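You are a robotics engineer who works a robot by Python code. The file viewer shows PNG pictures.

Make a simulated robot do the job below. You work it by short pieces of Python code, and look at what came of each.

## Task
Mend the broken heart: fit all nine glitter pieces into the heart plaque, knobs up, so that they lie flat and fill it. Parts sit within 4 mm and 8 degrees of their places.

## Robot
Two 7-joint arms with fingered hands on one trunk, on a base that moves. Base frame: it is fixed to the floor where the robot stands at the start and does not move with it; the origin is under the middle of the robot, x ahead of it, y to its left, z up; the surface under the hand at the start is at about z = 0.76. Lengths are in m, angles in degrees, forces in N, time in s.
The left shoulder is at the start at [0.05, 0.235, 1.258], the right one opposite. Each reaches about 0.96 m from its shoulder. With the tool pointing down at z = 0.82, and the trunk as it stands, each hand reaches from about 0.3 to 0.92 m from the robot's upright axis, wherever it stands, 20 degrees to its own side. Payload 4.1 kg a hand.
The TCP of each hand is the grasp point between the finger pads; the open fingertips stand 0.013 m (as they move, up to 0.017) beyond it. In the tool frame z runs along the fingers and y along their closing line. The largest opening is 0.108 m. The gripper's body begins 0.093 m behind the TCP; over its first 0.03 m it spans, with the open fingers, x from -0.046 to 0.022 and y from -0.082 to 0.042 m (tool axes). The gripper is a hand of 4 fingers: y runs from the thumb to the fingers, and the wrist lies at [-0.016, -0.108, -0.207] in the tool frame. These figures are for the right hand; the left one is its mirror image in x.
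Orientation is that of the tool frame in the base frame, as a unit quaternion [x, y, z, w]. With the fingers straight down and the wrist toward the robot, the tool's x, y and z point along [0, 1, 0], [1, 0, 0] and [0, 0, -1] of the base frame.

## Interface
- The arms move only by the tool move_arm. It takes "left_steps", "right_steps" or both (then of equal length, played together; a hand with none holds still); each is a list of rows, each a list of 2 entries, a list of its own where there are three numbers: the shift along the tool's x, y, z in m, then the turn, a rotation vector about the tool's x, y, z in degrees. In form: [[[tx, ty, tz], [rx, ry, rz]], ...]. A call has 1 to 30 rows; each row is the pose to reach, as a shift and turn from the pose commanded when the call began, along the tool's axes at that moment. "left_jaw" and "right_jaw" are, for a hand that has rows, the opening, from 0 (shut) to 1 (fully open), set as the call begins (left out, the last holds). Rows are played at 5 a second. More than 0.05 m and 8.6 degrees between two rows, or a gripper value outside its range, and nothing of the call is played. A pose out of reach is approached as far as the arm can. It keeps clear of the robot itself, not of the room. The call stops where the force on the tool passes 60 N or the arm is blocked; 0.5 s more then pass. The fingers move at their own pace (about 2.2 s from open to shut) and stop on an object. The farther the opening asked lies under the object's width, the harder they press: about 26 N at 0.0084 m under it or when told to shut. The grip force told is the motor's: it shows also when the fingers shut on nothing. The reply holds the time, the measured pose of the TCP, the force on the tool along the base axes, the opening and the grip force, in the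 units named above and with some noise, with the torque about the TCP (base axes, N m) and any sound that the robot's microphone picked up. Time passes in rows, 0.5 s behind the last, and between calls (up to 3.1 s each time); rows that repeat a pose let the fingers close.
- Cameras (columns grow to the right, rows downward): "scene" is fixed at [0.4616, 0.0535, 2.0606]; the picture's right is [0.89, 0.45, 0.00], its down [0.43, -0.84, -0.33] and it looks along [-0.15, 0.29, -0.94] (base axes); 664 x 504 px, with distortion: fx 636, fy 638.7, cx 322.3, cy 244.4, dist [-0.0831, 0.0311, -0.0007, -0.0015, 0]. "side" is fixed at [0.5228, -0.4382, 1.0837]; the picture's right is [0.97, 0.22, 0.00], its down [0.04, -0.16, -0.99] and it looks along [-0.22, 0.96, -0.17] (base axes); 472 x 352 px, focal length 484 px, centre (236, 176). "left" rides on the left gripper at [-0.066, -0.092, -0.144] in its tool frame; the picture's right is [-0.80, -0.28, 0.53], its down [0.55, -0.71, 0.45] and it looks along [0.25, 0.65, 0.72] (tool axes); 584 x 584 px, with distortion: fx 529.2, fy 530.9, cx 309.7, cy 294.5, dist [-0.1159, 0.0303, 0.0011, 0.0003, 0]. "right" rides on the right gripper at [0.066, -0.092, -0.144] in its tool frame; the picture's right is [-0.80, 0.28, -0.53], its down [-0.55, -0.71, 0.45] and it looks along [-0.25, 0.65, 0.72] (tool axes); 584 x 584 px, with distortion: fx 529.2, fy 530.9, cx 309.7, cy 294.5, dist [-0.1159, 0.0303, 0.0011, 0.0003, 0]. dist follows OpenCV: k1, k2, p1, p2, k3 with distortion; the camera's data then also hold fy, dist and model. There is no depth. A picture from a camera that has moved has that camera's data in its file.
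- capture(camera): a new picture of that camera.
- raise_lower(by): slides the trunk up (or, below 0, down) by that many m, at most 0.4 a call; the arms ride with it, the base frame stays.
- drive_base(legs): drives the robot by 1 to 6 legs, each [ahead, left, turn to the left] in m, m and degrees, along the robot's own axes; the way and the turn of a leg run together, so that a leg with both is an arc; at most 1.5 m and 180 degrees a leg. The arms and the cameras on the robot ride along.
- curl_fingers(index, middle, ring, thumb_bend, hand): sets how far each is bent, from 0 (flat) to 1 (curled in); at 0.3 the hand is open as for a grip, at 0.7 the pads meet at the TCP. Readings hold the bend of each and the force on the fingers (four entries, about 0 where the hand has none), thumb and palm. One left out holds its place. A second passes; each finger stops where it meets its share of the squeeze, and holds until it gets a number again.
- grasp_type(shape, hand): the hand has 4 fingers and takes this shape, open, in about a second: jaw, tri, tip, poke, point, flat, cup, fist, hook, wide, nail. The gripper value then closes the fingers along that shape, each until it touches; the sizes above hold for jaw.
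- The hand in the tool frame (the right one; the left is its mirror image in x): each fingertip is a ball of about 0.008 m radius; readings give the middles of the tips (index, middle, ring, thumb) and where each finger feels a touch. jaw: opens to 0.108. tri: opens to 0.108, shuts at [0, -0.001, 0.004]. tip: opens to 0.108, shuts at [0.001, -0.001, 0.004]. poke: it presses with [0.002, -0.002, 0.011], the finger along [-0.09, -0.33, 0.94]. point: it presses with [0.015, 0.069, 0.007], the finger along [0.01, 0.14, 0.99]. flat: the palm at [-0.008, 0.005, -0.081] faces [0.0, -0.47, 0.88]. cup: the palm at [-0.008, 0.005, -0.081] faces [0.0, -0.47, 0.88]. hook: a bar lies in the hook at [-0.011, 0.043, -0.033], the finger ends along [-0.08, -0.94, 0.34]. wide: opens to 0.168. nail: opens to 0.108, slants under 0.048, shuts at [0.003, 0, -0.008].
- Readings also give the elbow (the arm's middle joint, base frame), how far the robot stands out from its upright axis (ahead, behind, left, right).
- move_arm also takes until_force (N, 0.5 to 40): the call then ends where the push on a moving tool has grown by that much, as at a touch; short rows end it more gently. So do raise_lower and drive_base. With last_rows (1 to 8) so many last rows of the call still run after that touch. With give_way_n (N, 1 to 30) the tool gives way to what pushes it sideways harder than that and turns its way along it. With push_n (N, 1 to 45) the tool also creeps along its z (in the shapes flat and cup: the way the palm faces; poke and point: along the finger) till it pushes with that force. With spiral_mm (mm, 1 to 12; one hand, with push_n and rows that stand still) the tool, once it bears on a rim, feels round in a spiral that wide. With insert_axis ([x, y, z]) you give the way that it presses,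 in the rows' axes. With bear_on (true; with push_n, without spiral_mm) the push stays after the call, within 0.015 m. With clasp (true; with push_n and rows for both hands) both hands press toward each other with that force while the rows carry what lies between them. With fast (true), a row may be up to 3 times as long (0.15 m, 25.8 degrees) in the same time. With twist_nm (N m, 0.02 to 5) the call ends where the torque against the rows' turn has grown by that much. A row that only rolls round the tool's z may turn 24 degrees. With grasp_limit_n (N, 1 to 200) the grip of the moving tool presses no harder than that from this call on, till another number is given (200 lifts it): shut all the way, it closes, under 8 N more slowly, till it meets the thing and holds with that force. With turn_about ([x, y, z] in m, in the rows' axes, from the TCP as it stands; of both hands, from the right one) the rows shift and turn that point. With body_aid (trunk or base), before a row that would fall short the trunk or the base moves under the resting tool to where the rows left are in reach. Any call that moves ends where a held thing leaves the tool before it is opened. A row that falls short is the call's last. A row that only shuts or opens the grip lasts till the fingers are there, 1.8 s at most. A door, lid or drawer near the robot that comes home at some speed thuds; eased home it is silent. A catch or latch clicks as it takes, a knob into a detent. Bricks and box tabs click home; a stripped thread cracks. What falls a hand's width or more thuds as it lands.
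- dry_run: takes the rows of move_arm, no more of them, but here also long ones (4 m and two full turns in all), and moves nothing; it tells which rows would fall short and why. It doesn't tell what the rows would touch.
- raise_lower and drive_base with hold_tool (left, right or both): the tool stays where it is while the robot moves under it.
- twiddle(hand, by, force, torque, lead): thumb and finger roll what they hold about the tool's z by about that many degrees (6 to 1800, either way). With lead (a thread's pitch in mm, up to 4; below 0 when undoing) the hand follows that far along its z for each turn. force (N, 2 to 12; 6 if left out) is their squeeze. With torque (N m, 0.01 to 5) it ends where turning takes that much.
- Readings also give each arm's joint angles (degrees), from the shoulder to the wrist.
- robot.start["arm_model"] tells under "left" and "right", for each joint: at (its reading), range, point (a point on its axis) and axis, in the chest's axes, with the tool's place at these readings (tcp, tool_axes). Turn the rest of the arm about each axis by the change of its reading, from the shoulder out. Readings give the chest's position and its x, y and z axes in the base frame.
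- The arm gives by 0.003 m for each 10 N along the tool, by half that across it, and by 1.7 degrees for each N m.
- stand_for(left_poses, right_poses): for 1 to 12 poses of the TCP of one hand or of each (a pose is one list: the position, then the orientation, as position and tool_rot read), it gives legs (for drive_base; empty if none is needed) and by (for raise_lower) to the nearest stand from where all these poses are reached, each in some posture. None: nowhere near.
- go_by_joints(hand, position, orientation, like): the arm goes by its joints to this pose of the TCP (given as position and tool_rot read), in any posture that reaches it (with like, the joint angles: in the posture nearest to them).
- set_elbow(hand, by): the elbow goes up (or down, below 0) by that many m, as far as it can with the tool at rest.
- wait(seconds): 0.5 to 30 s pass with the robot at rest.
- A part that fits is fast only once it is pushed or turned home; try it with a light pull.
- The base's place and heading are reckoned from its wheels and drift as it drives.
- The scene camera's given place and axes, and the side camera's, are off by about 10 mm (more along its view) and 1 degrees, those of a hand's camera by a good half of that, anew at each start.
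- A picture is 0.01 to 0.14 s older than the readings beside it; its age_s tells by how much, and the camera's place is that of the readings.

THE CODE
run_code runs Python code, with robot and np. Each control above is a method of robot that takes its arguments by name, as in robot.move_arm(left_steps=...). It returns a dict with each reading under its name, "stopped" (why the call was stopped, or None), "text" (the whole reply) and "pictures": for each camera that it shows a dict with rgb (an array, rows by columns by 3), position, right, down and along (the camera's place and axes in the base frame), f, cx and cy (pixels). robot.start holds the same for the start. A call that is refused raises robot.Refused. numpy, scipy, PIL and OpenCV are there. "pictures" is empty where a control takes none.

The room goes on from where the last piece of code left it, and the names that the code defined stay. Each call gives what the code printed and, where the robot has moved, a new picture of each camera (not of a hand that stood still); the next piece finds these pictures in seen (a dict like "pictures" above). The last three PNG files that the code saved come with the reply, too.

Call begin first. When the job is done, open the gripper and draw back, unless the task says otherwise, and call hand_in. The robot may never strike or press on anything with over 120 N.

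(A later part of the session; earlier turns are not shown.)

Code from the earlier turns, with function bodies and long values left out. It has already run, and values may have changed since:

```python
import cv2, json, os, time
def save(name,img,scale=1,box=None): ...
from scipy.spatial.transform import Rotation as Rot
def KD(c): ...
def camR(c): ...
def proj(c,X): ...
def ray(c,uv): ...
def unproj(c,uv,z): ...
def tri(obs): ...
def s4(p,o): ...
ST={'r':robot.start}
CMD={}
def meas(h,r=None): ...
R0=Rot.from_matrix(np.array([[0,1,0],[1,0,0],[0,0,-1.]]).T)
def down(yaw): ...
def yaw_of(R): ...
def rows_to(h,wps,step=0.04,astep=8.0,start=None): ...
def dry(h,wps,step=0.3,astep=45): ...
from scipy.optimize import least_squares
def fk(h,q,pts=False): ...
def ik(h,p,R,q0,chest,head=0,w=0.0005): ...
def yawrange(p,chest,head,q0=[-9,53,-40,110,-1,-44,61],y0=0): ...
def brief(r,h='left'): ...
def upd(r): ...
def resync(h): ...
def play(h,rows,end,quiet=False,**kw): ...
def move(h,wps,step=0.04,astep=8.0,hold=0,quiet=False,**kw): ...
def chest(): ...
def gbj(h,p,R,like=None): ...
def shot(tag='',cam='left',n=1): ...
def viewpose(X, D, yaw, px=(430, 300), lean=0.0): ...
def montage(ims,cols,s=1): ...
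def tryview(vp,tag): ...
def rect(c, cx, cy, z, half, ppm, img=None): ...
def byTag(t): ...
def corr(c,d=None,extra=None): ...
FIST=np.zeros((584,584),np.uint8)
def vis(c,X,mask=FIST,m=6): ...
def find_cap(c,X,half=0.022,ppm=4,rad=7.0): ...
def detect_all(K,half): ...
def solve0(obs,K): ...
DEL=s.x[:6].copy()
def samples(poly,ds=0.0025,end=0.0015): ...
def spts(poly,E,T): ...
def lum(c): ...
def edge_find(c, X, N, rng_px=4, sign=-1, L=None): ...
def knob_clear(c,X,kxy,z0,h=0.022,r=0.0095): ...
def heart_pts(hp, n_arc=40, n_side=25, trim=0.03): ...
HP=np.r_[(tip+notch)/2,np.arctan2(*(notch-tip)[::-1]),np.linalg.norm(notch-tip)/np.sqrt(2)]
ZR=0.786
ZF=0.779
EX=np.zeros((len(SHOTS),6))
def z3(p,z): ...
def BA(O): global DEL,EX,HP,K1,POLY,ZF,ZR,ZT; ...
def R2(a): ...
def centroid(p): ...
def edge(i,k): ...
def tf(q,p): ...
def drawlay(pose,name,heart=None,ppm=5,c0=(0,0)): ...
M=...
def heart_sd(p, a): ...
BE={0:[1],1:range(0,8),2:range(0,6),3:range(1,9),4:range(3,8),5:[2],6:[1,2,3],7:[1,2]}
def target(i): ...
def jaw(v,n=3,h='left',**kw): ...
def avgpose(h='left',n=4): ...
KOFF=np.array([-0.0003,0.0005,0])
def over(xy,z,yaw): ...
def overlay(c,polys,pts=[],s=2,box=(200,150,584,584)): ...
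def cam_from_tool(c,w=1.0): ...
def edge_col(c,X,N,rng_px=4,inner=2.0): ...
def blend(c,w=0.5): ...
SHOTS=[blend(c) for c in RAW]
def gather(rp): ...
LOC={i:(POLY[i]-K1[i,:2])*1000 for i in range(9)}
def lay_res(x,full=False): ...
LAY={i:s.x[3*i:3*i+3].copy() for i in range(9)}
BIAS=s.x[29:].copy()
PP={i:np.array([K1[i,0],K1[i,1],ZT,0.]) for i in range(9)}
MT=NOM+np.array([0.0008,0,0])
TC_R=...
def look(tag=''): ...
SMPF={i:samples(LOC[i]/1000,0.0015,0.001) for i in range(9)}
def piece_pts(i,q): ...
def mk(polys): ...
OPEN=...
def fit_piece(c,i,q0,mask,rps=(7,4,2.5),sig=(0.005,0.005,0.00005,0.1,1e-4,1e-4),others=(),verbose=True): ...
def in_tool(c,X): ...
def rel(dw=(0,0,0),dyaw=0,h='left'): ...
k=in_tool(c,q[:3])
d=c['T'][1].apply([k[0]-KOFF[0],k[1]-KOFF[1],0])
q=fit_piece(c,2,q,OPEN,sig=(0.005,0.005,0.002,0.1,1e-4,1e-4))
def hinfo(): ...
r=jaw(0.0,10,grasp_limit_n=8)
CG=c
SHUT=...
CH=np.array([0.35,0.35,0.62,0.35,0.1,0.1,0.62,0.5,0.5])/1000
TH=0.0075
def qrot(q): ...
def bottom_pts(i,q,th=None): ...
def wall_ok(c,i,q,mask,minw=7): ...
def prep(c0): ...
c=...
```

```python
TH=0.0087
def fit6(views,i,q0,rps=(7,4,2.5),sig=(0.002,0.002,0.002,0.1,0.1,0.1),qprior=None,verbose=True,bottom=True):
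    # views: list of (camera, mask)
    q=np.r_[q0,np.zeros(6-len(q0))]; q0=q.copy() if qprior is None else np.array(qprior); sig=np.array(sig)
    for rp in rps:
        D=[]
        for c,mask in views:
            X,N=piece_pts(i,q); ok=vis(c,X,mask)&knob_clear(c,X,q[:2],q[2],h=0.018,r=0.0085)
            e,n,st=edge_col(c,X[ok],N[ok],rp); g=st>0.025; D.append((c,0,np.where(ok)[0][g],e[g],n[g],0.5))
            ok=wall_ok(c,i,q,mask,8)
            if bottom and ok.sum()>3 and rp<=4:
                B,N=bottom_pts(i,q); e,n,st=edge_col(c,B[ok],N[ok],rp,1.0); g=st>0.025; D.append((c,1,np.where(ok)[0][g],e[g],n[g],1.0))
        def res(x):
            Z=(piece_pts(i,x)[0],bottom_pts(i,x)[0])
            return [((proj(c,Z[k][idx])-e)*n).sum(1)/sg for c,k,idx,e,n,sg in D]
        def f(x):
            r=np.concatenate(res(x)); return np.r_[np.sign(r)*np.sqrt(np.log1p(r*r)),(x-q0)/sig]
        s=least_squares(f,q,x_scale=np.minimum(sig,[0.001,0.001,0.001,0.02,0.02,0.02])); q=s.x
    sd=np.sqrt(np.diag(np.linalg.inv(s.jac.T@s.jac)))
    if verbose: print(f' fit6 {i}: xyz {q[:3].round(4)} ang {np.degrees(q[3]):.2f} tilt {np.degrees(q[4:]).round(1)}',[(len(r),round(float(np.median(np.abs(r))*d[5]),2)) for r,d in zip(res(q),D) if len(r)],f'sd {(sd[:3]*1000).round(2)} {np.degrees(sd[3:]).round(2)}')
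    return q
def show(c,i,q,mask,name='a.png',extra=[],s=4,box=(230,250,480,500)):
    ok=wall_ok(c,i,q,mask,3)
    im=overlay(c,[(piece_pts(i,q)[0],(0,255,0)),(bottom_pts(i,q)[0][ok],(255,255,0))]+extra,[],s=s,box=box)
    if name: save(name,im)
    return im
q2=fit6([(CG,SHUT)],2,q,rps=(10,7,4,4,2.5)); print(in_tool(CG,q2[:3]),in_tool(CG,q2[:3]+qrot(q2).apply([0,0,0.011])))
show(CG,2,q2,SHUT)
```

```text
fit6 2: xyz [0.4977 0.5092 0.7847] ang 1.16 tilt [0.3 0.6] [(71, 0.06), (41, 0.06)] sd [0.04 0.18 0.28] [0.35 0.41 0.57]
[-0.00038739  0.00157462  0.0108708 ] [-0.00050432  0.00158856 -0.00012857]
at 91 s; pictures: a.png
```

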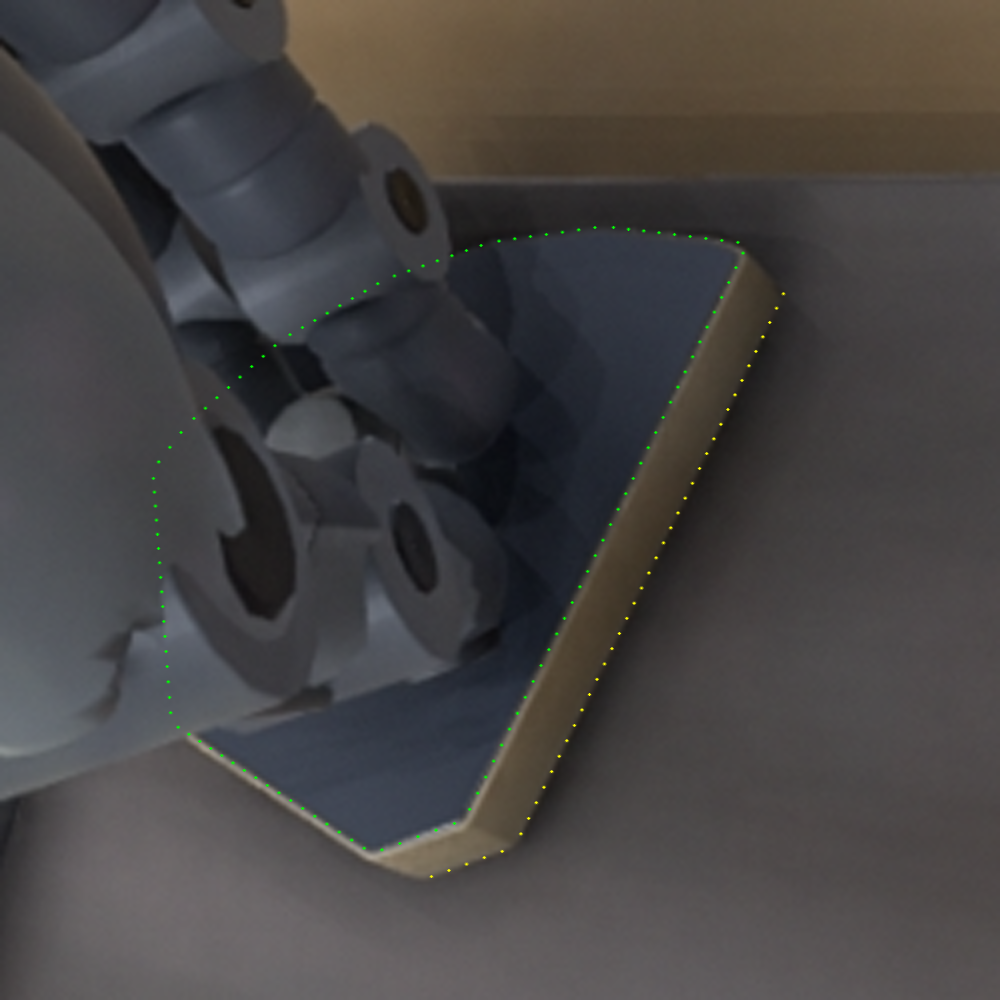

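```python
def q2T(q): return np.array(q[:3]),qrot(q)
def T2q(p,R):
    z=R.apply([0,0,1.]); ax=np.cross([0,0,1.],z); n=np.linalg.norm(ax); tl=ax/n*np.arcsin(min(1,n)) if n>1e-9 else np.zeros(3)
    a=(Rot.from_rotvec(tl).inv()*R).as_rotvec()[2]; return np.r_[p,a,tl[:2]]
def set_held(c,q):
    global HELD
    p,R=q2T(q); HELD=(in_tool(c,p),c['T'][1].inv()*R)
def held_q(T): return T2q(T[0]+T[1].apply(HELD[0]),T[1]*HELD[1])
def held_str(): 
    q=held_q((np.zeros(3),R0)); return f'held {(HELD[0]*1000).round(2)} ang {np.degrees(q[3]):.2f} tilt {np.degrees(q[4:]).round(1)}'
def tool_for(xy,z,ang,level=True):
    R=Rot.from_rotvec([0,0,ang])*HELD[1].inv()
    if not level: R=down(yaw_of(R))
    return np.array([xy[0],xy[1],z])-R.apply(HELD[0]),R
def refit_held(c,i,rps=(4,2.5,2.5),**kw):
    q=fit6([(c,SHUT)],i,held_q(c['T']),rps=rps,**kw); set_held(c,q); print('  ',held_str()); return q
set_held(CG,q2); print(held_str())
move('left',[rel([0,0,0.06])],step=0.012); hinfo()
c=look(); q=refit_held(c,2)
xy,ang=target(2); ang=np.radians(ang)
wp=tool_for(xy,0.84,ang,False); print(dry('left',[wp])[:80])
move('left',[wp],step=0.02,astep=4)
move('left',[tool_for(xy,ZR+TH+0.007,ang,False)],step=0.01,hold=2); hinfo()
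c=look('hover2'); q=refit_held(c,2)
def heart_X(c,n_arc=80,n_side=50):
    p,n=heart_pts(HP,n_arc,n_side); far=((p-c['position'][:2])*n).sum(1)>0
    return np.c_[p,np.where(far,ZF,ZR)],z3(n,0),far
show(c,2,q,SHUT,extra=[(heart_X(c)[0],(255,0,0))],s=2,box=(0,100,584,584))
```

```text
held [-0.39  1.57 10.87] ang -53.76 tilt [0.6 0.1]
t=92.3 left p=[0.4965 0.5085 0.8562] yaw=55.0 tilt=0.1 F=[0.1, 0.1, 0.4] open=0.002 gf=8.0 q=[-2, 41, -22, 98, 0, -74, 85] stop=None
  tips [[-10.0, 7.1, 4.1], [9.5, 11.5, 4.8], [-0.8, -9.5, 3.3]] ff [4.5, 7.3, 0.0, 0.0, 9.6, 0.1] touch [[-0.0067, 0.006, 0.0041], [0.0057, 0.0071, 0.0049], None, [-0.0006, -0.0066, 0.0041]] open 0.002 gf 8.0 F [0.1, 0.1, 0.4]
 fit6 2: xyz [0.4974 0.5103 0.8444] ang 2.02 tilt [0.7 0.3] [(70, 0.09), (41, 0.11)] sd [0.04 0.16 0.27] [0.36 0.41 0.6 ]
   held [-1.000e-02  1.750e+00  1.123e+01] ang -52.95 tilt [ 0.5 -0.5]
every row is in reach
left fingertips at the last pose, as now bent (base frame)
t=94.4 left p=[0.3918 0.612  0.8533] yaw=33.5 tilt=0.3 F=[-0.3, -0.4, 0.2] open=0.0004 gf=7.7 q=[-21, 58, -17, 99, 8, -41, 73] stop=None
t=96.3 left p=[0.3927 0.6105 0.8207] yaw=33.5 tilt=0.3 F=[0.0, 0.0, 0.1] open=0.0002 gf=8.1 q=[-20, 54, -18, 94, 6, -38, 72] stop=None
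  tips [[-9.9, 11.7, 4.9], [10.2, 7.6, 3.6], [-1.2, -8.0, 3.4]] ff [8.4, 4.7, 0.1, 0.0, 6.7, 0.0] touch [[-0.0075, 0.0095, 0.0042], [0.0059, 0.0058, 0.0027], None, [-0.0014, -0.0038, 0.003]] open 0.0002 gf 8.1 F [0.02, -0.19, -0.29]
 fit6 2: xyz [0.3939 0.6142 0.8064] ang -26.79 tilt [-3.4 -6. ] [(40, 0.57), (15, 1.14)] sd [0.14 0.29 0.34] [0.53 1.18 0.59]
   held [ 0.8   3.02 14.61] ang -60.33 tilt [-6.3 -2.8]
at 96 s; pictures: scene, left, side, a.png
```

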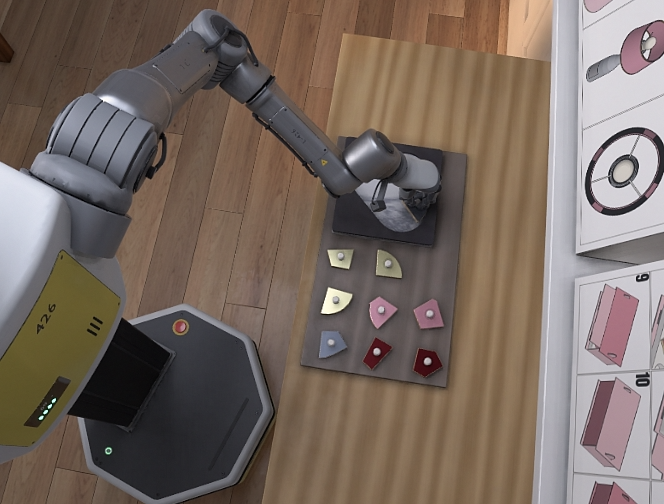

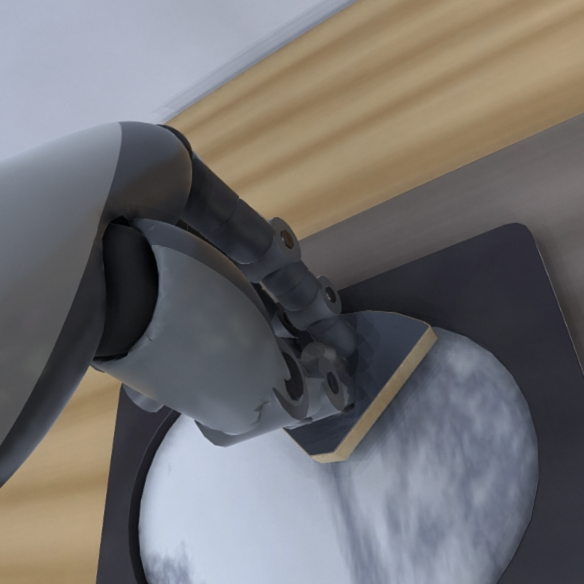

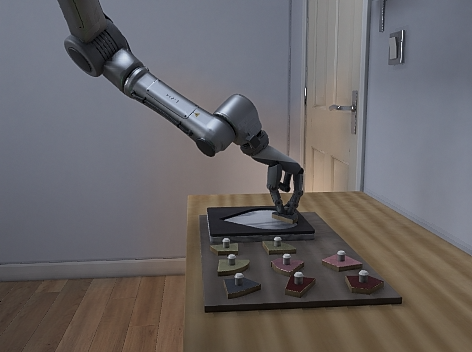

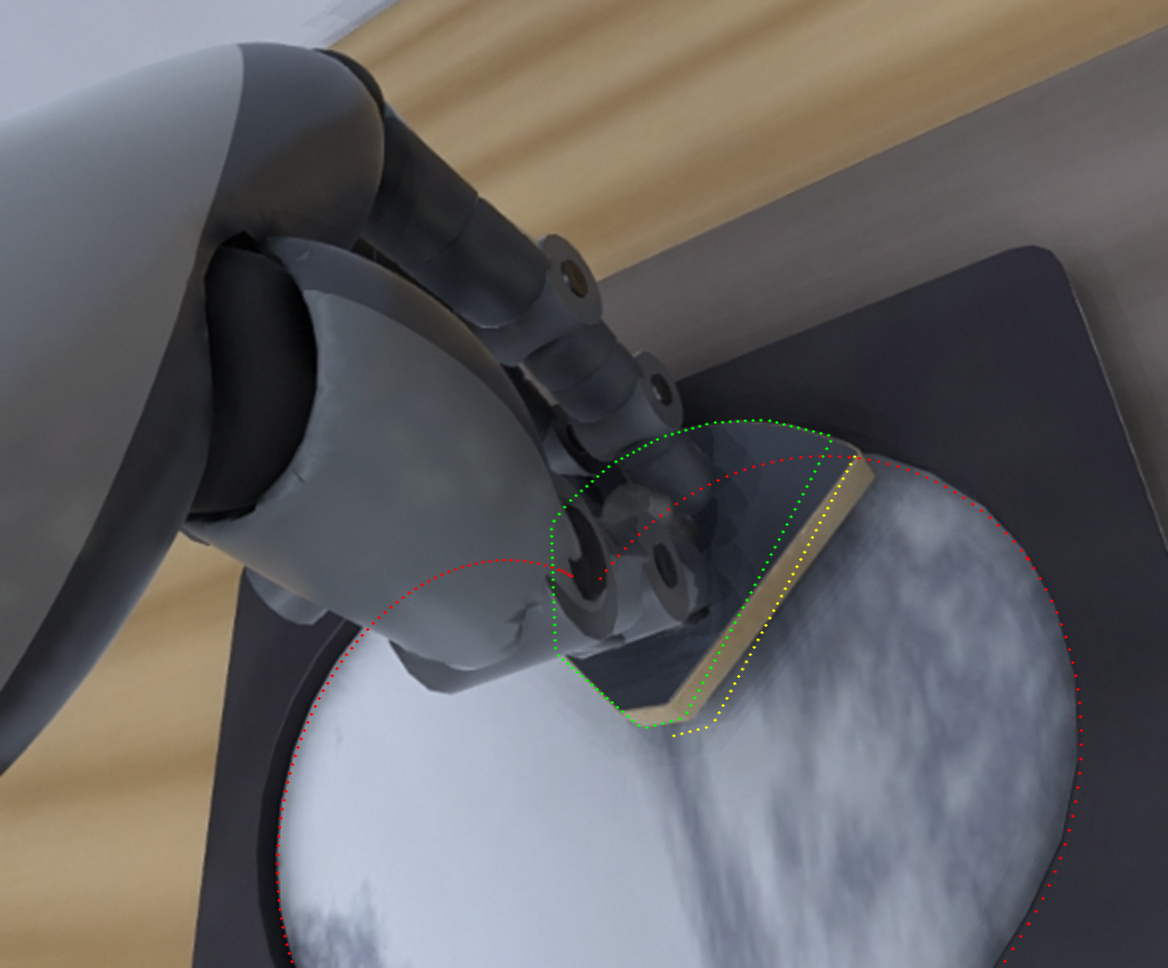

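```python
def score(c,i,q,mask):
    X,N=piece_pts(i,q); ok=vis(c,X,mask); e,n,st=edge_col(c,X[ok],N[ok],2.5); r=((proj(c,X[ok])-e)*n).sum(1)
    return ((np.abs(r)<0.6)&(st>0.025)).sum(),ok.sum()
def fit_multi(c,i,q0,mask,dang=(-20,-10,0,10,20),tilts=((0,0),(8,0),(-8,0),(0,8),(0,-8)),sig=(0.003,0.003,0.002,0.3,0.2,0.2)):
    best=None
    for da in dang:
        for t in tilts:
            qs=np.array(q0,float).copy(); qs[3]+=np.radians(da); qs[4:]+=np.radians(t)
            try: q=fit6([(c,mask)],i,qs,rps=(12,7,4,2.5),sig=sig,qprior=q0,verbose=False)
            except Exception as ex: continue
            sc=score(c,i,q,mask); v=sc[0]-0.5*(sc[1]-sc[0])
            if best is None or v>best[0]: best=(v,q,sc)
    print('  multi',best[2]); return fit6([(c,mask)],i,best[1],rps=(2.5,2.5),sig=sig,qprior=q0)
set_held(CG,q2); t=time.time(); q=fit_multi(c,2,held_q(c['T']),SHUT); set_held(c,q); print(held_str(),time.time()-t)
show(c,2,q,SHUT)
for k in range(4):
    upd(robot.wait(seconds=1.0)); hinfo(); c=look(); q=refit_held(c,2)
```

```text
multi (np.int64(62), np.int64(70))
 fit6 2: xyz [0.3952 0.6112 0.8104] ang -30.47 tilt [3.2 3.6] [(70, 0.11), (42, 0.17)] sd [0.09 0.19 0.34] [0.44 0.6  0.54]
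held [-2.46  2.45 10.63] ang -64.05 tilt [4.6 1.5] 11.298784732818604
  tips [[-10.6, 10.1, 5.2], [10.2, 7.6, 3.6], [-1.2, -8.0, 3.4]] ff [10.2, 5.5, 0.0, 0.0, 5.7, 0.0] touch [[-0.0073, 0.009, 0.0055], [0.0057, 0.0063, 0.0054], None, [-0.0015, -0.0048, 0.0037]] open 0.0019 gf 5.9 F [-0.06, 0.01, -0.14]
 fit6 2: xyz [0.3949 0.6114 0.8107] ang -30.82 tilt [3.9 3.2] [(69, 0.1), (42, 0.15)] sd [0.1  0.19 0.36] [0.45 0.62 0.57]
   held [-2.1   2.37 10.31] ang -64.39 tilt [5.  0.8]
  tips [[-10.6, 10.1, 5.2], [10.2, 7.6, 3.6], [-1.3, -8.9, 3.4]] ff [10.6, 6.7, 0.0, 0.0, 5.5, 0.0] touch [[-0.0068, 0.0098, 0.0048], [0.0051, 0.0063, 0.0059], None, [-0.0015, -0.0043, 0.0034]] open 0.003 gf 6.6 F [-0.02, 0.07, -0.24]
 fit6 2: xyz [0.3949 0.6113 0.8108] ang -31.18 tilt [3.5 3.6] [(69, 0.12), (42, 0.17)] sd [0.1  0.19 0.35] [0.45 0.62 0.56]
   held [-2.15  2.33 10.23] ang -64.76 tilt [4.8 1.4]
  tips [[-10.6, 10.1, 5.2], [10.2, 7.6, 3.6], [-1.3, -8.9, 3.4]] ff [14.4, 9.3, 0.0, 0.1, 6.6, 0.0] touch [[-0.0061, 0.01, 0.0057], [0.0059, 0.0043, 0.0067], None, [-0.0022, -0.004, 0.0029]] open 0.0013 gf 8.1 F [0.45, -0.02, -0.27]
 fit6 2: xyz [0.395  0.6109 0.8103] ang -31.93 tilt [2.3 3.4] [(70, 0.11), (42, 0.17)] sd [0.08 0.16 0.29] [0.42 0.59 0.49]
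   held [-2.61  2.17 10.65] ang -65.51 tilt [3.7 1.9]
  tips [[-10.6, 10.1, 5.2], [10.2, 7.6, 3.6], [-1.1, -8.3, 3.4]] ff [14.1, 9.3, 0.0, 0.0, 7.6, 0.0] touch [[-0.0068, 0.0105, 0.0053], [0.0051, 0.006, 0.0059], None, [-0.0021, -0.0038, 0.0029]] open 0.0008 gf 8.2 F [-0.1, -0.05, -0.1]
 fit6 2: xyz [0.395  0.6108 0.8105] ang -31.42 tilt [1.4 3.4] [(70, 0.11), (42, 0.16)] sd [0.08 0.17 0.29] [0.41 0.58 0.47]
   held [-2.67  2.14 10.51] ang -64.99 tilt [2.9 2.3]
at 100 s; pictures: scene, side, a.png
```

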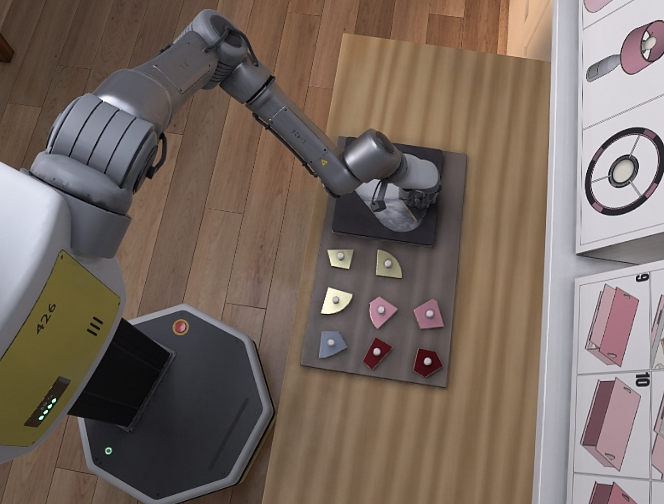

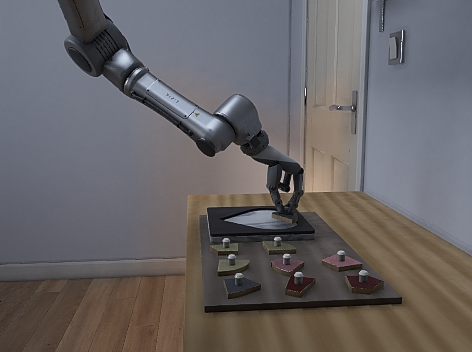

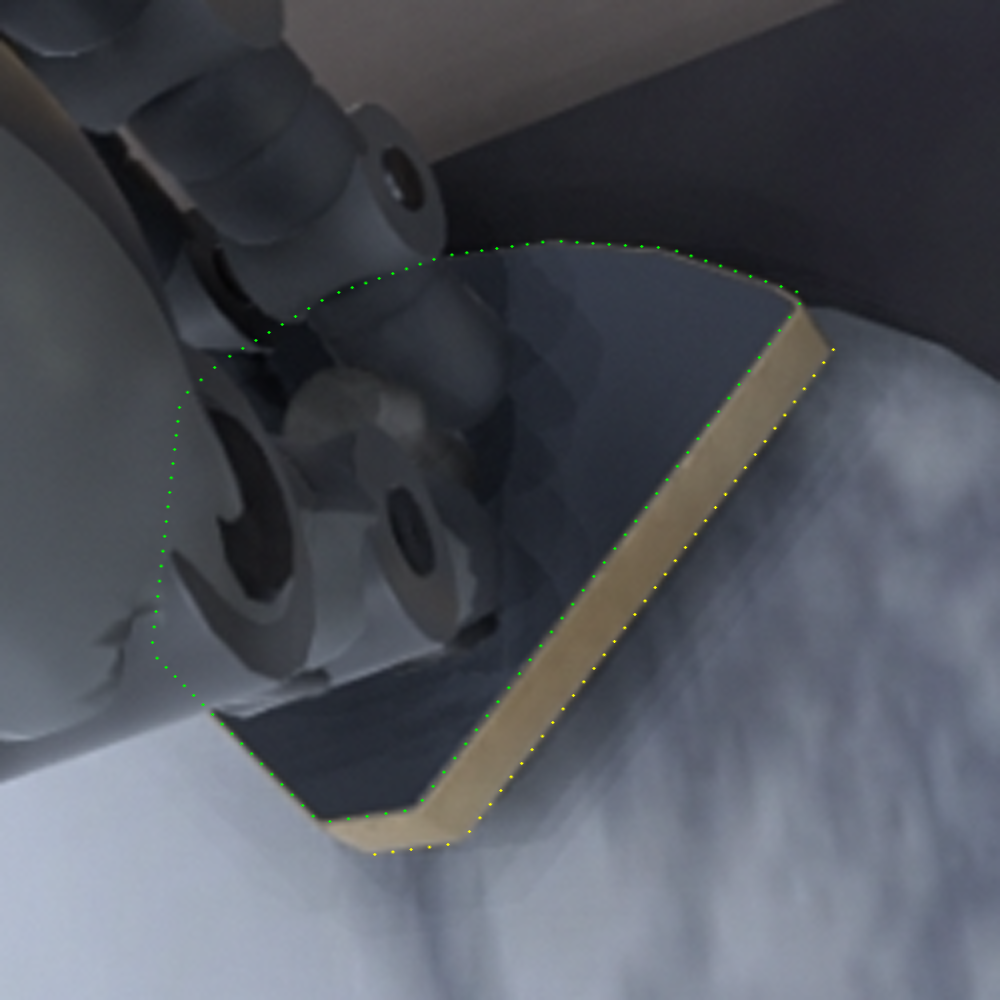

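```python
PLACED={}
def silhouette(c,i,q,m,dil=4,knob=True):
    X,_=piece_pts(i,q); B,_=bottom_pts(i,q); t=np.zeros_like(m)
    for Z in(X,B,(X+B)/2):
        uv=proj(c,Z)
        if np.abs(uv).max()<4000: cv2.fillPoly(t,[uv.round().astype(np.int32)],1)
    if knob:
        an=np.arange(12)*np.pi/6; ring=np.c_[np.cos(an),np.sin(an),0*an]*0.0075
        uv=proj(c,np.vstack([ring+q[:3],ring+q[:3]+[0,0,0.017]]))
        if np.abs(uv).max()<4000: cv2.fillPoly(t,[cv2.convexHull(uv.round().astype(np.int32))],1)
    return m|cv2.dilate(t,np.ones((2*dil+1,2*dil+1),np.uint8))
def shift_cam(c,x):
    o=dict(c); Rm=cv2.Rodrigues(np.array(x[3:6],float))[0]; T0=c['T'][0]
    o['position']=T0+Rm@(c['position']-T0)+x[:3]; o['right'],o['down'],o['along']=(Rm@camR(c)).T
    o['T']=(T0+x[:3],Rot.from_matrix(Rm)*c['T'][1]); return o
def register(c,mask,held=None,use=None,rps=(5,3,2),verbose=True,sig=(0.0008,0.0008,0.0006,0.002,0.002,0.002)):
    m0=mask if held is None else silhouette(c,held[0],held[1],mask,6)
    x=np.zeros(6); sig=np.array(sig); use=list(PLACED) if use is None else use
    for rp in rps:
        cc=shift_cam(c,x); D=[]; m=m0
        for i,q in PLACED.items(): m=silhouette(cc,i,q,m,5)
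        X,N,far=heart_X(cc); ok=vis(cc,X,m)&vis(cc,X-0.003*N,m)
        if ok.sum():
            e,n,st=edge_find(cc,X[ok],N[ok],rp); g=st>0.01; D.append((X[ok][g],e[g],n[g],np.where(far[ok][g],1.5,1.0)))
        for i in use:
            q=PLACED[i]; X,N=piece_pts(i,q); ok=vis(cc,X,m0)
            for k,o in PLACED.items(): ok&=knob_clear(cc,X,o[:2],o[2],h=0.018,r=0.0085)
            if ok.sum()>3:
                e,n,st=edge_col(cc,X[ok],N[ok],min(rp,3)); g=st>0.025; D.append((X[ok][g],e[g],n[g],np.full(g.sum(),0.8)))
        Xs,es,ns,sg=[np.concatenate([d[k] for d in D]) for k in range(4)]
        def f(x):
            r=((proj(shift_cam(c,x),Xs)-es)*ns).sum(1)/sg; return np.r_[np.sign(r)*np.sqrt(np.log1p(r*r*4))/2,x/sig]
        s=least_squares(f,x,x_scale=sig); x=s.x
    cc=shift_cam(c,x); r=((proj(cc,Xs)-es)*ns).sum(1); sd=np.sqrt(np.diag(np.linalg.inv(s.jac.T@s.jac)))
    if verbose: print(' reg',(x[:3]*1000).round(2),np.degrees(x[3:]).round(2),'n',[len(d[0]) for d in D],'med',np.median(np.abs(r)).round(2),'sd',(sd[:3]*1000).round(2))
    return cc
def measure(i,tag='',name=None,multi=False):
    c=look(tag); 
    if multi: q=fit_multi(c,i,held_q(c['T']),SHUT,dang=(-10,0,10),tilts=((0,0),)); set_held(c,q)
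    q=refit_held(c,i,rps=(6,4,2.5,2.5)); cc=register(c,SHUT,(i,q)); q=held_q(cc['T'])
    if name: show(cc,i,q,SHUT,name,extra=[(heart_X(cc)[0],(255,0,0))]+[(piece_pts(k,o)[0],(0,255,255)) for k,o in PLACED.items()],s=2.5,box=(100,180,584,584))
    return cc,q
def servo(cc,xy,z,ang,level=False,**kw):
    # move so that the held piece gets to this pose; cc: registered camera of the present pose
    q=held_q(cc['T']); da=(ang-q[3]+np.pi)%(2*np.pi)-np.pi
    dR=Rot.from_rotvec([0,0,da]) if not level else Rot.from_rotvec([0,0,ang])*qrot(q).inv()
    newT=np.array([xy[0],xy[1],q[2] if z is None else z])-dR.apply(q[:3]-cc['T'][0])
    p,R=CMD['left']; return p+newT-cc['T'][0],dR*R
def err(q,xy,ang): print(f'  err {((q[:2]-xy)*1000).round(2)} mm {np.degrees((q[3]-ang+np.pi)%(2*np.pi)-np.pi):.2f} deg  ztop {q[2]:.4f} tilt {np.degrees(q[4:]).round(1)}')
cc,q=measure(2); err(q,xy,ang)
inw=(HP[:2]+R2(HP[2])@[0.02,-0.02]-xy); inw/=np.linalg.norm(inw); print(inw)
move('left',[servo(cc,xy+0.0025*inw,ZR+TH+0.004,ang)],step=0.005,astep=3,hold=1); hinfo()
cc,q=measure(2,name='a.png'); err(q,xy+0.0025*inw,ang)
```

```text
fit6 2: xyz [0.395  0.6108 0.8105] ang -31.49 tilt [1.3 3.4] [(70, 0.12), (42, 0.16)] sd [0.08 0.16 0.28] [0.41 0.58 0.46]
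   held [-2.68  2.14 10.51] ang -65.06 tilt [2.9 2.4]
 reg [-1.17 -0.73 -0.08] [0.02 0.04 0.02] n [83] med 0.23 sd [0.17 0.1  0.3 ]
  err [0.95 0.08] mm -11.95 deg  ztop 0.8104 tilt [1.3 3.4]
[-0.99858171 -0.05324074]
t=101.8 left p=[0.3873 0.6074 0.8134] yaw=45.4 tilt=0.4 F=[1.1, -0.3, -0.5] open=0.0013 gf=8.5 q=[-19, 49, -16, 94, 3, -48, 79] stop=None
  tips [[-10.6, 10.1, 5.2], [10.2, 7.6, 3.6], [-1.1, -8.3, 3.4]] ff [14.0, 9.0, 0.0, 0.0, 6.9, 0.0] touch [[-0.007, 0.0094, 0.0053], [0.0051, 0.0066, 0.0056], None, [-0.0018, -0.0039, 0.0026]] open 0.0013 gf 8.5 F [1.1, -0.3, -0.5]
 fit6 2: xyz [0.3897 0.6081 0.8035] ang -19.02 tilt [0.3 3.9] [(70, 0.12), (42, 0.16)] sd [0.06 0.19 0.32] [0.44 0.52 0.61]
   held [-2.63  2.12 10.64] ang -64.53 tilt [3.3 2.2]
 reg [0.08 0.52 0.53] [ 0.07  0.02 -0.01] n [85] med 0.24 sd [0.14 0.11 0.29]
  err [-0.61 -1.25] mm 0.49 deg  ztop 0.8040 tilt [0.4 3.9]
at 102 s; pictures: scene, left, side, a.png
```

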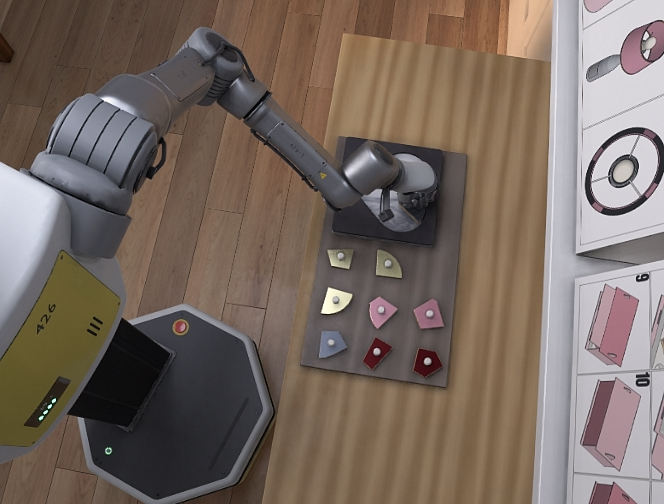

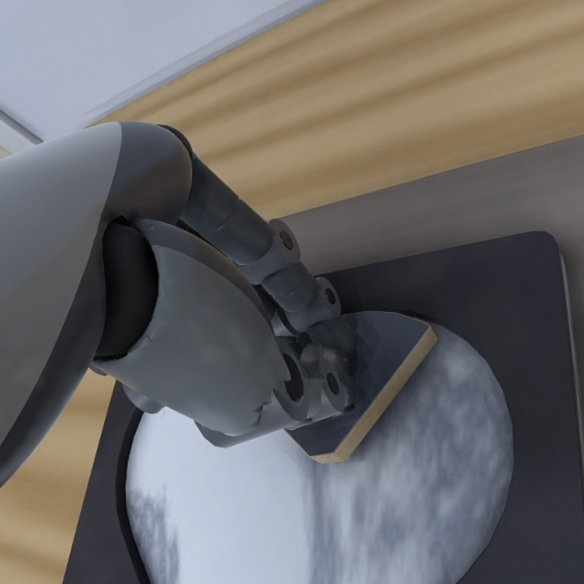

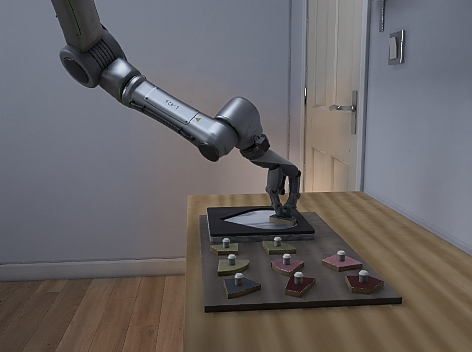

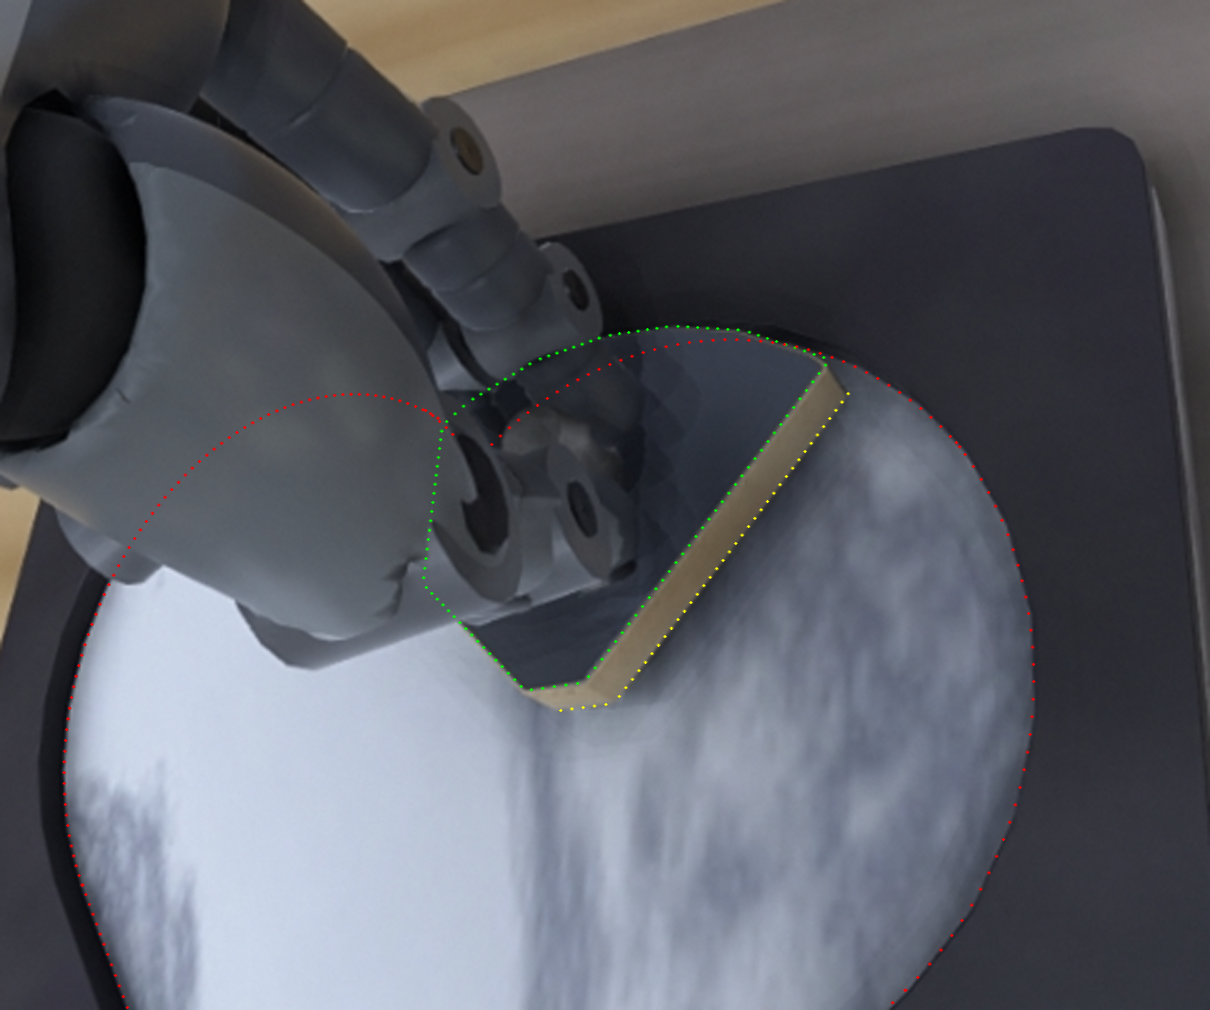

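```python
OFF=BIAS+0.385; CH=np.maximum(OFF,0.1)/1000
def gaps(ps):
    G={}
    for A,B in M:
        if A[0] not in ps or B[0] not in ps: continue
        a0,a1=[tf(ps[A[0]],p) for p in edge(*A)]; b0,b1=[tf(ps[B[0]],p) for p in edge(*B)]
        if np.linalg.norm(a1-a0)<np.linalg.norm(b1-b0): a0,a1,b0,b1=b0,b1,a0,a1
        d=(a1-a0)/np.linalg.norm(a1-a0); n=np.array([-d[1],d[0]])
        G[(A[0],B[0])]=np.array([(b0-a0)@n,(b1-a0)@n])-OFF[A[0]]-OFF[B[0]]
    for i,es in BE.items():
        if i not in ps: continue
        pts=np.array([edge(i,k)[0]*(1-t)+edge(i,k)[1]*t for k in es for t in(0.2,0.8)]+([LOC[4][8]*0.3+LOC[4][9]*0.7] if i==4 else []))
        G[(i,'H')]=-heart_sd(tf(ps[i],pts),HP[3]*1000)-OFF[i]
    return G
def w2h(q): return np.r_[R2(-HP[2])@(np.array(q[:2])-HP[:2])*1000,q[3]-HP[2]]
def h2w(p): return HP[:2]+R2(HP[2])@p[:2]/1000,(p[2]+HP[2]+np.pi)%(2*np.pi)-np.pi
def plan(rim=0.4,show_=True):
    free=[i for i in range(9) if i not in PLACED]; fixed={i:w2h(q) for i,q in PLACED.items()}
    def f(x):
        ps={**fixed,**{i:x[3*k:3*k+3] for k,i in enumerate(free)}}; R=[]
        for k,g in gaps(ps).items():
            R+=list(np.exp(-(g-1)/1.0)) if k[1]!='H' else list(np.exp(-(g-rim)/0.2)*0.35/np.sqrt(len(g)))
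        return np.r_[R,(x-x0)*np.tile([0.02,0.02,5],len(free))]
    x0=np.concatenate([LAY[i] for i in free]); s=least_squares(f,x0)
    ps={**fixed,**{i:s.x[3*k:3*k+3] for k,i in enumerate(free)}}
    if show_: print({k:(g.min().round(1),g.max().round(1)) for k,g in gaps(ps).items()}.__repr__().replace('np.float64',''))
    return {i:h2w(ps[i]) for i in free}
TG=plan()
for i in TG: print(i,((TG[i][0]-target(i)[0])*1000).round(2),round(np.degrees(TG[i][1])-target(i)[1],2))
xy,ang=TG[2]
move('left',[servo(cc,xy+0.002*inw,ZR+TH-0.0005,ang,level=True)],step=0.002,astep=1.5,hold=1); hinfo()
cc,q=measure(2); err(q,xy+0.002*inw,ang)
r=move('left',[rel([0,0,-0.011])],step=0.0007,until_force=2.5); hinfo()
cc,q=measure(2,name='a.png'); err(q,xy,ang)
```

```text
{(4, 8): ((1.5), (1.7)), (4, 3): ((1.4), (1.7)), (4, 2): ((1.6), (1.8)), (8, 2): ((1.7), (2.1)), (2, 5): ((2.1), (2.1)), (8, 5): ((1.4), (1.8)), (2, 1): ((1.5), (1.7)), (5, 1): ((1.5), (1.5)), (3, 6): ((1.4), (1.6)), (6, 8): ((1.7), (2.1)), (6, 0): ((1.4), (1.9)), (0, 8): ((1.6), (1.7)), (5, 7): ((1.5), (1.8)), (0, 7): ((1.3), (1.6)), (0, 'H'): ((0.4), (0.4)), (1, 'H'): ((0.2), (0.6)), (2, 'H'): ((0.3), (0.8)), (3, 'H'): ((0.2), (0.7)), (4, 'H'): ((0.2), (1.0)), (5, 'H'): ((0.4), (0.4)), (6, 'H'): ((0.3), (0.8)), (7, 'H'): ((0.3), (0.4))}
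0 [-0.62  0.12] -0.13
1 [ 0.25 -0.73] -0.2
2 [ 0.89 -0.29] -0.03
3 [0.28 0.74] -0.17
4 [0.47 0.3 ] -0.06
5 [-0.26 -0.63] -0.08
6 [-0.24  0.71] -0.22
7 [-0.86 -0.32] -0.08
8 [ 0.04 -0.08] -0.07
t=103.1 left p=[0.3879 0.6108 0.8105] yaw=45.0 tilt=3.7 F=[-0.8, -0.7, 0.0] open=0.0019 gf=6.3 q=[-20, 47, -14, 92, -1, -42, 80] stop=None
  tips [[-9.9, 9.0, 5.4], [9.9, 7.7, 2.9], [-1.2, -9.6, 3.3]] ff [8.8, 5.1, 0.0, 0.0, 8.2, 0.0] touch [[-0.008, 0.008, 0.0052], [0.0061, 0.0059, 0.0058], None, [-0.0018, -0.0064, 0.0054]] open 0.0019 gf 6.3 F [-0.8, -0.7, 0.0]
 fit6 2: xyz [0.3913 0.6107 0.8002] ang -19.90 tilt [1.6 0.6] [(70, 0.08), (42, 0.08)] sd [0.07 0.17 0.29] [0.41 0.52 0.55]
   held [-2.36  1.67 10.58] ang -64.89 tilt [4.5 1.8]
 reg [-0.57 -0.8  -0.2 ] [ 0.02 -0.   -0.01] n [83] med 0.24 sd [0.15 0.11 0.28]
  err [-1.09  0.37] mm -0.36 deg  ztop 0.8000 tilt [1.7 0.6]
t=104.9 left p=[0.3877 0.6096 0.809 ] yaw=44.9 tilt=3.7 F=[-0.2, -0.7, 0.7] open=0.003 gf=8.5 q=[-20, 47, -14, 92, -2, -42, 80] stop=stopped in row 7 (left hand): the force on the tool changed by as much as was asked; the commanded pose now lies on the row's line, as far along as the tool got
  tips [[-10.0, 10.5, 4.7], [9.3, 7.4, 3.4], [-1.2, -9.6, 3.3]] ff [10.6, 5.0, 0.1, 0.1, 7.6, 0.0] touch [[-0.0076, 0.0086, 0.0048], [0.0054, 0.0063, 0.0052], None, [-0.0013, -0.0047, 0.0041]] open 0.003 gf 8.5 F [-0.2, -0.7, 0.7]
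 fit6 2: xyz [0.3914 0.6098 0.798 ] ang -19.36 tilt [0.7 0.6] [(70, 0.08), (42, 0.09)] sd [0.07 0.17 0.29] [0.41 0.52 0.54]
   held [-2.17  1.85 10.5 ] ang -64.21 tilt [3.7 2.3]
 reg [-0.52  0.15  0.02] [ 0.02 -0.   -0.01] n [83] med 0.23 sd [0.15 0.11 0.28]
  err [-2.95  0.24] mm 0.18 deg  ztop 0.7980 tilt [0.7 0.6]
at 105 s; pictures: scene, left, side, a.png
```

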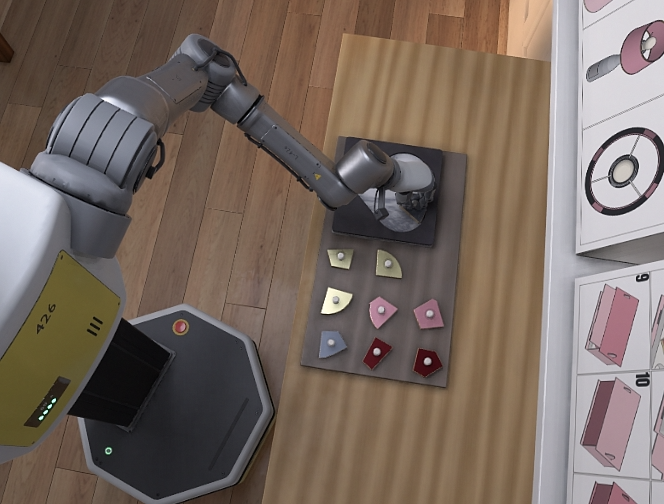

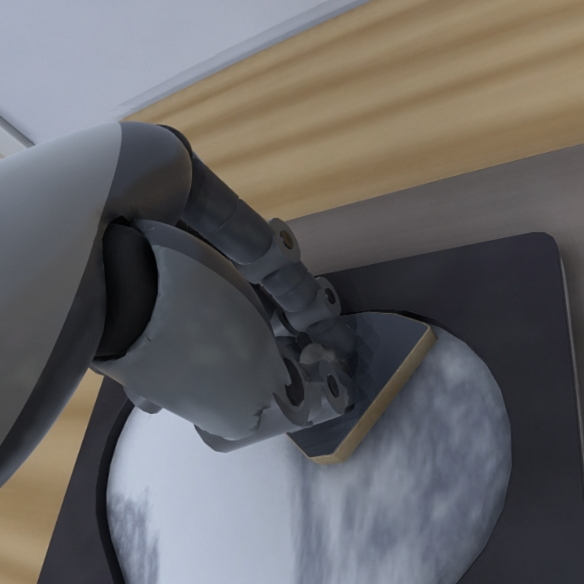

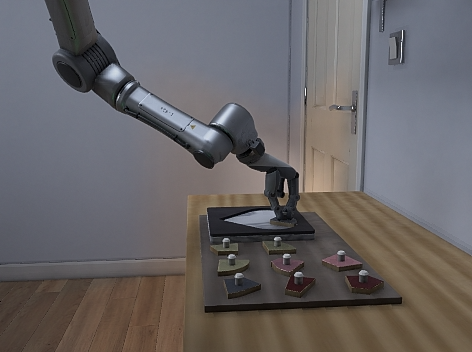

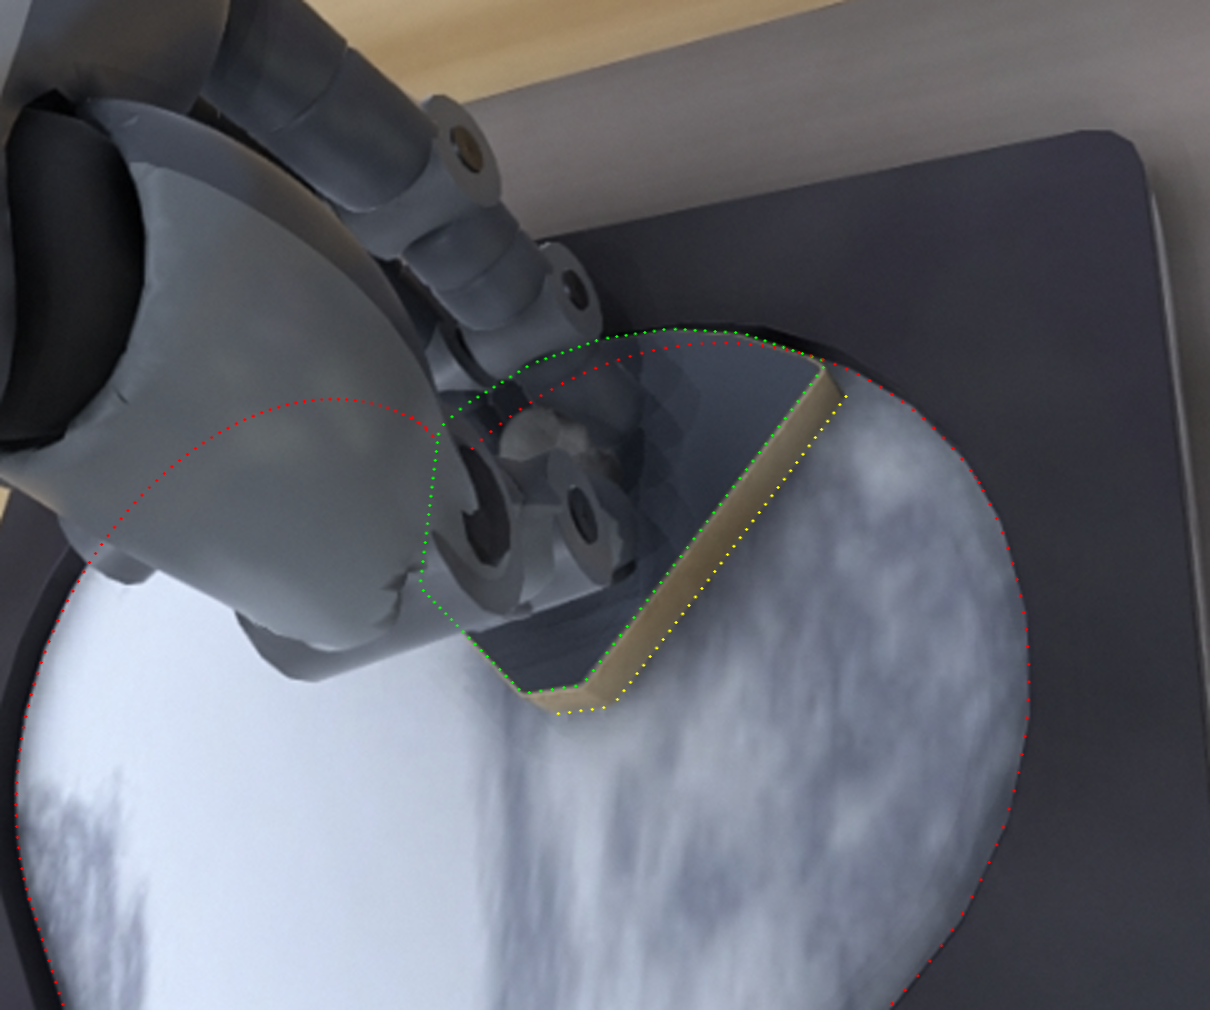

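```python
def mforce(): 
    r=ST['r']; return np.array(r.get('left_mean force',r['left_force']))
for k in range(5):
    move('left',[rel([0,0,-0.001])],hold=4,quiet=True); F=mforce(); print('cmd z',CMD['left'][0][2].round(4),'meas',meas('left')[0].round(4),'F',F,ST['r']['left_ft_torque'])
    cc,q=measure(2); err(q,xy,ang)
    if F[2]>2.0: break
hinfo()
```

```text
cmd z 0.808 meas [0.3877 0.6095 0.8088] F [ 0.   -0.34  2.17] [0.04, -0.02, 0.02]
 fit6 2: xyz [0.3919 0.6095 0.7975] ang -20.73 tilt [1.1 0.4] [(70, 0.08), (42, 0.09)] sd [0.07 0.2  0.33] [0.45 0.53 0.61]
   held [-2.47  2.06 10.79] ang -65.59 tilt [3.8 1.8]
 reg [-0.86  0.1   0.04] [ 0.02  0.01 -0.01] n [83] med 0.21 sd [0.15 0.11 0.28]
  err [-2.76 -0.06] mm -1.19 deg  ztop 0.7975 tilt [1.1 0.4]
  tips [[-10.0, 10.5, 4.7], [8.8, 7.5, 4.4], [-1.2, -9.6, 3.3]] ff [13.6, 9.1, 0.0, 0.1, 8.2, 0.0] touch [[-0.0066, 0.0097, 0.0061], [0.0044, 0.0046, 0.0083], None, [-0.001, -0.0062, 0.004]] open 0.0029 gf 8.1 F [0.0, -0.34, 2.17]
at 106 s; pictures: scene, side
```

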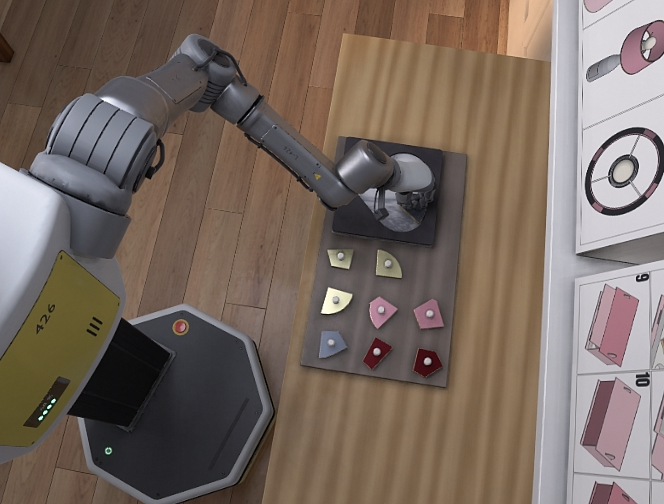

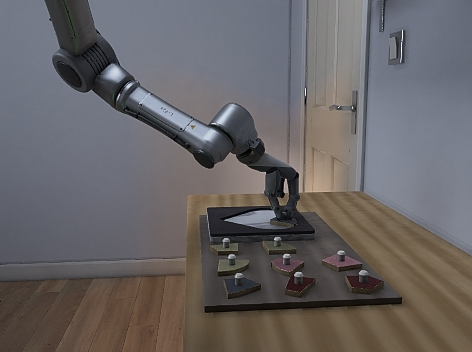

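```python
ZP=0.7972
for k in range(3):
    move('left',[servo(cc,xy,ZP+0.001,ang)],step=0.001,astep=1,hold=4,quiet=True); print('F',mforce())
    cc,q=measure(2); err(q,xy,ang)
    if np.linalg.norm(q[:2]-xy)<0.0004: break
cc,q=measure(2,name='a.png')
```

```text
F [-1.02 -1.8   0.43]
 fit6 2: xyz [0.3935 0.6097 0.7963] ang -19.23 tilt [ 0.1 -2.1] [(71, 0.1), (42, 0.2)] sd [0.07 0.16 0.24] [0.42 0.56 0.58]
   held [-1.58  1.91 11.77] ang -65.45 tilt [1.8 0.8]
 reg [-0.68  0.24  0.65] [0.06 0.05 0.01] n [81] med 0.18 sd [0.15 0.12 0.29]
  err [-1.02  0.24] mm 0.32 deg  ztop 0.7969 tilt [ 0.1 -2.1]
F [-2.44 -1.98 -0.7 ]
 fit6 2: xyz [0.394  0.6096 0.7959] ang -18.35 tilt [ 0.5 -1.3] [(72, 0.13), (42, 0.17)] sd [0.06 0.17 0.26] [0.41 0.52 0.58]
   held [-1.17  0.84 11.99] ang -64.04 tilt [2.7 1.2]
 reg [-0.89  0.21  0.87] [0.08 0.06 0.01] n [80] med 0.2 sd [0.16 0.12 0.29]
  err [-0.7   0.12] mm 1.21 deg  ztop 0.7967 tilt [ 0.6 -1.2]
F [-2.81 -1.34 -0.84]
 fit6 2: xyz [0.3935 0.6087 0.7987] ang -17.53 tilt [0.8 1.5] [(71, 0.11), (42, 0.12)] sd [0.07 0.2  0.33] [0.41 0.48 0.58]
   held [-1.06  0.09 11.42] ang -62.19 tilt [4.9 3. ]
 reg [-0.32  0.39  0.39] [ 0.04  0.02 -0.  ] n [79] med 0.2 sd [0.16 0.12 0.29]
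  err [-0.6  -0.61] mm 2.02 deg  ztop 0.7991 tilt [0.8 1.6]
 fit6 2: xyz [0.3935 0.6086 0.7988] ang -17.45 tilt [0.8 1.7] [(71, 0.12), (42, 0.11)] sd [0.07 0.2  0.33] [0.41 0.48 0.57]
   held [-1.08  0.06 11.36] ang -62.11 tilt [5.  3.1]
 reg [-0.31  0.4   0.39] [ 0.04  0.02 -0.  ] n [79] med 0.21 sd [0.16 0.12 0.29]
at 112 s; pictures: scene, left, side, a.png
```

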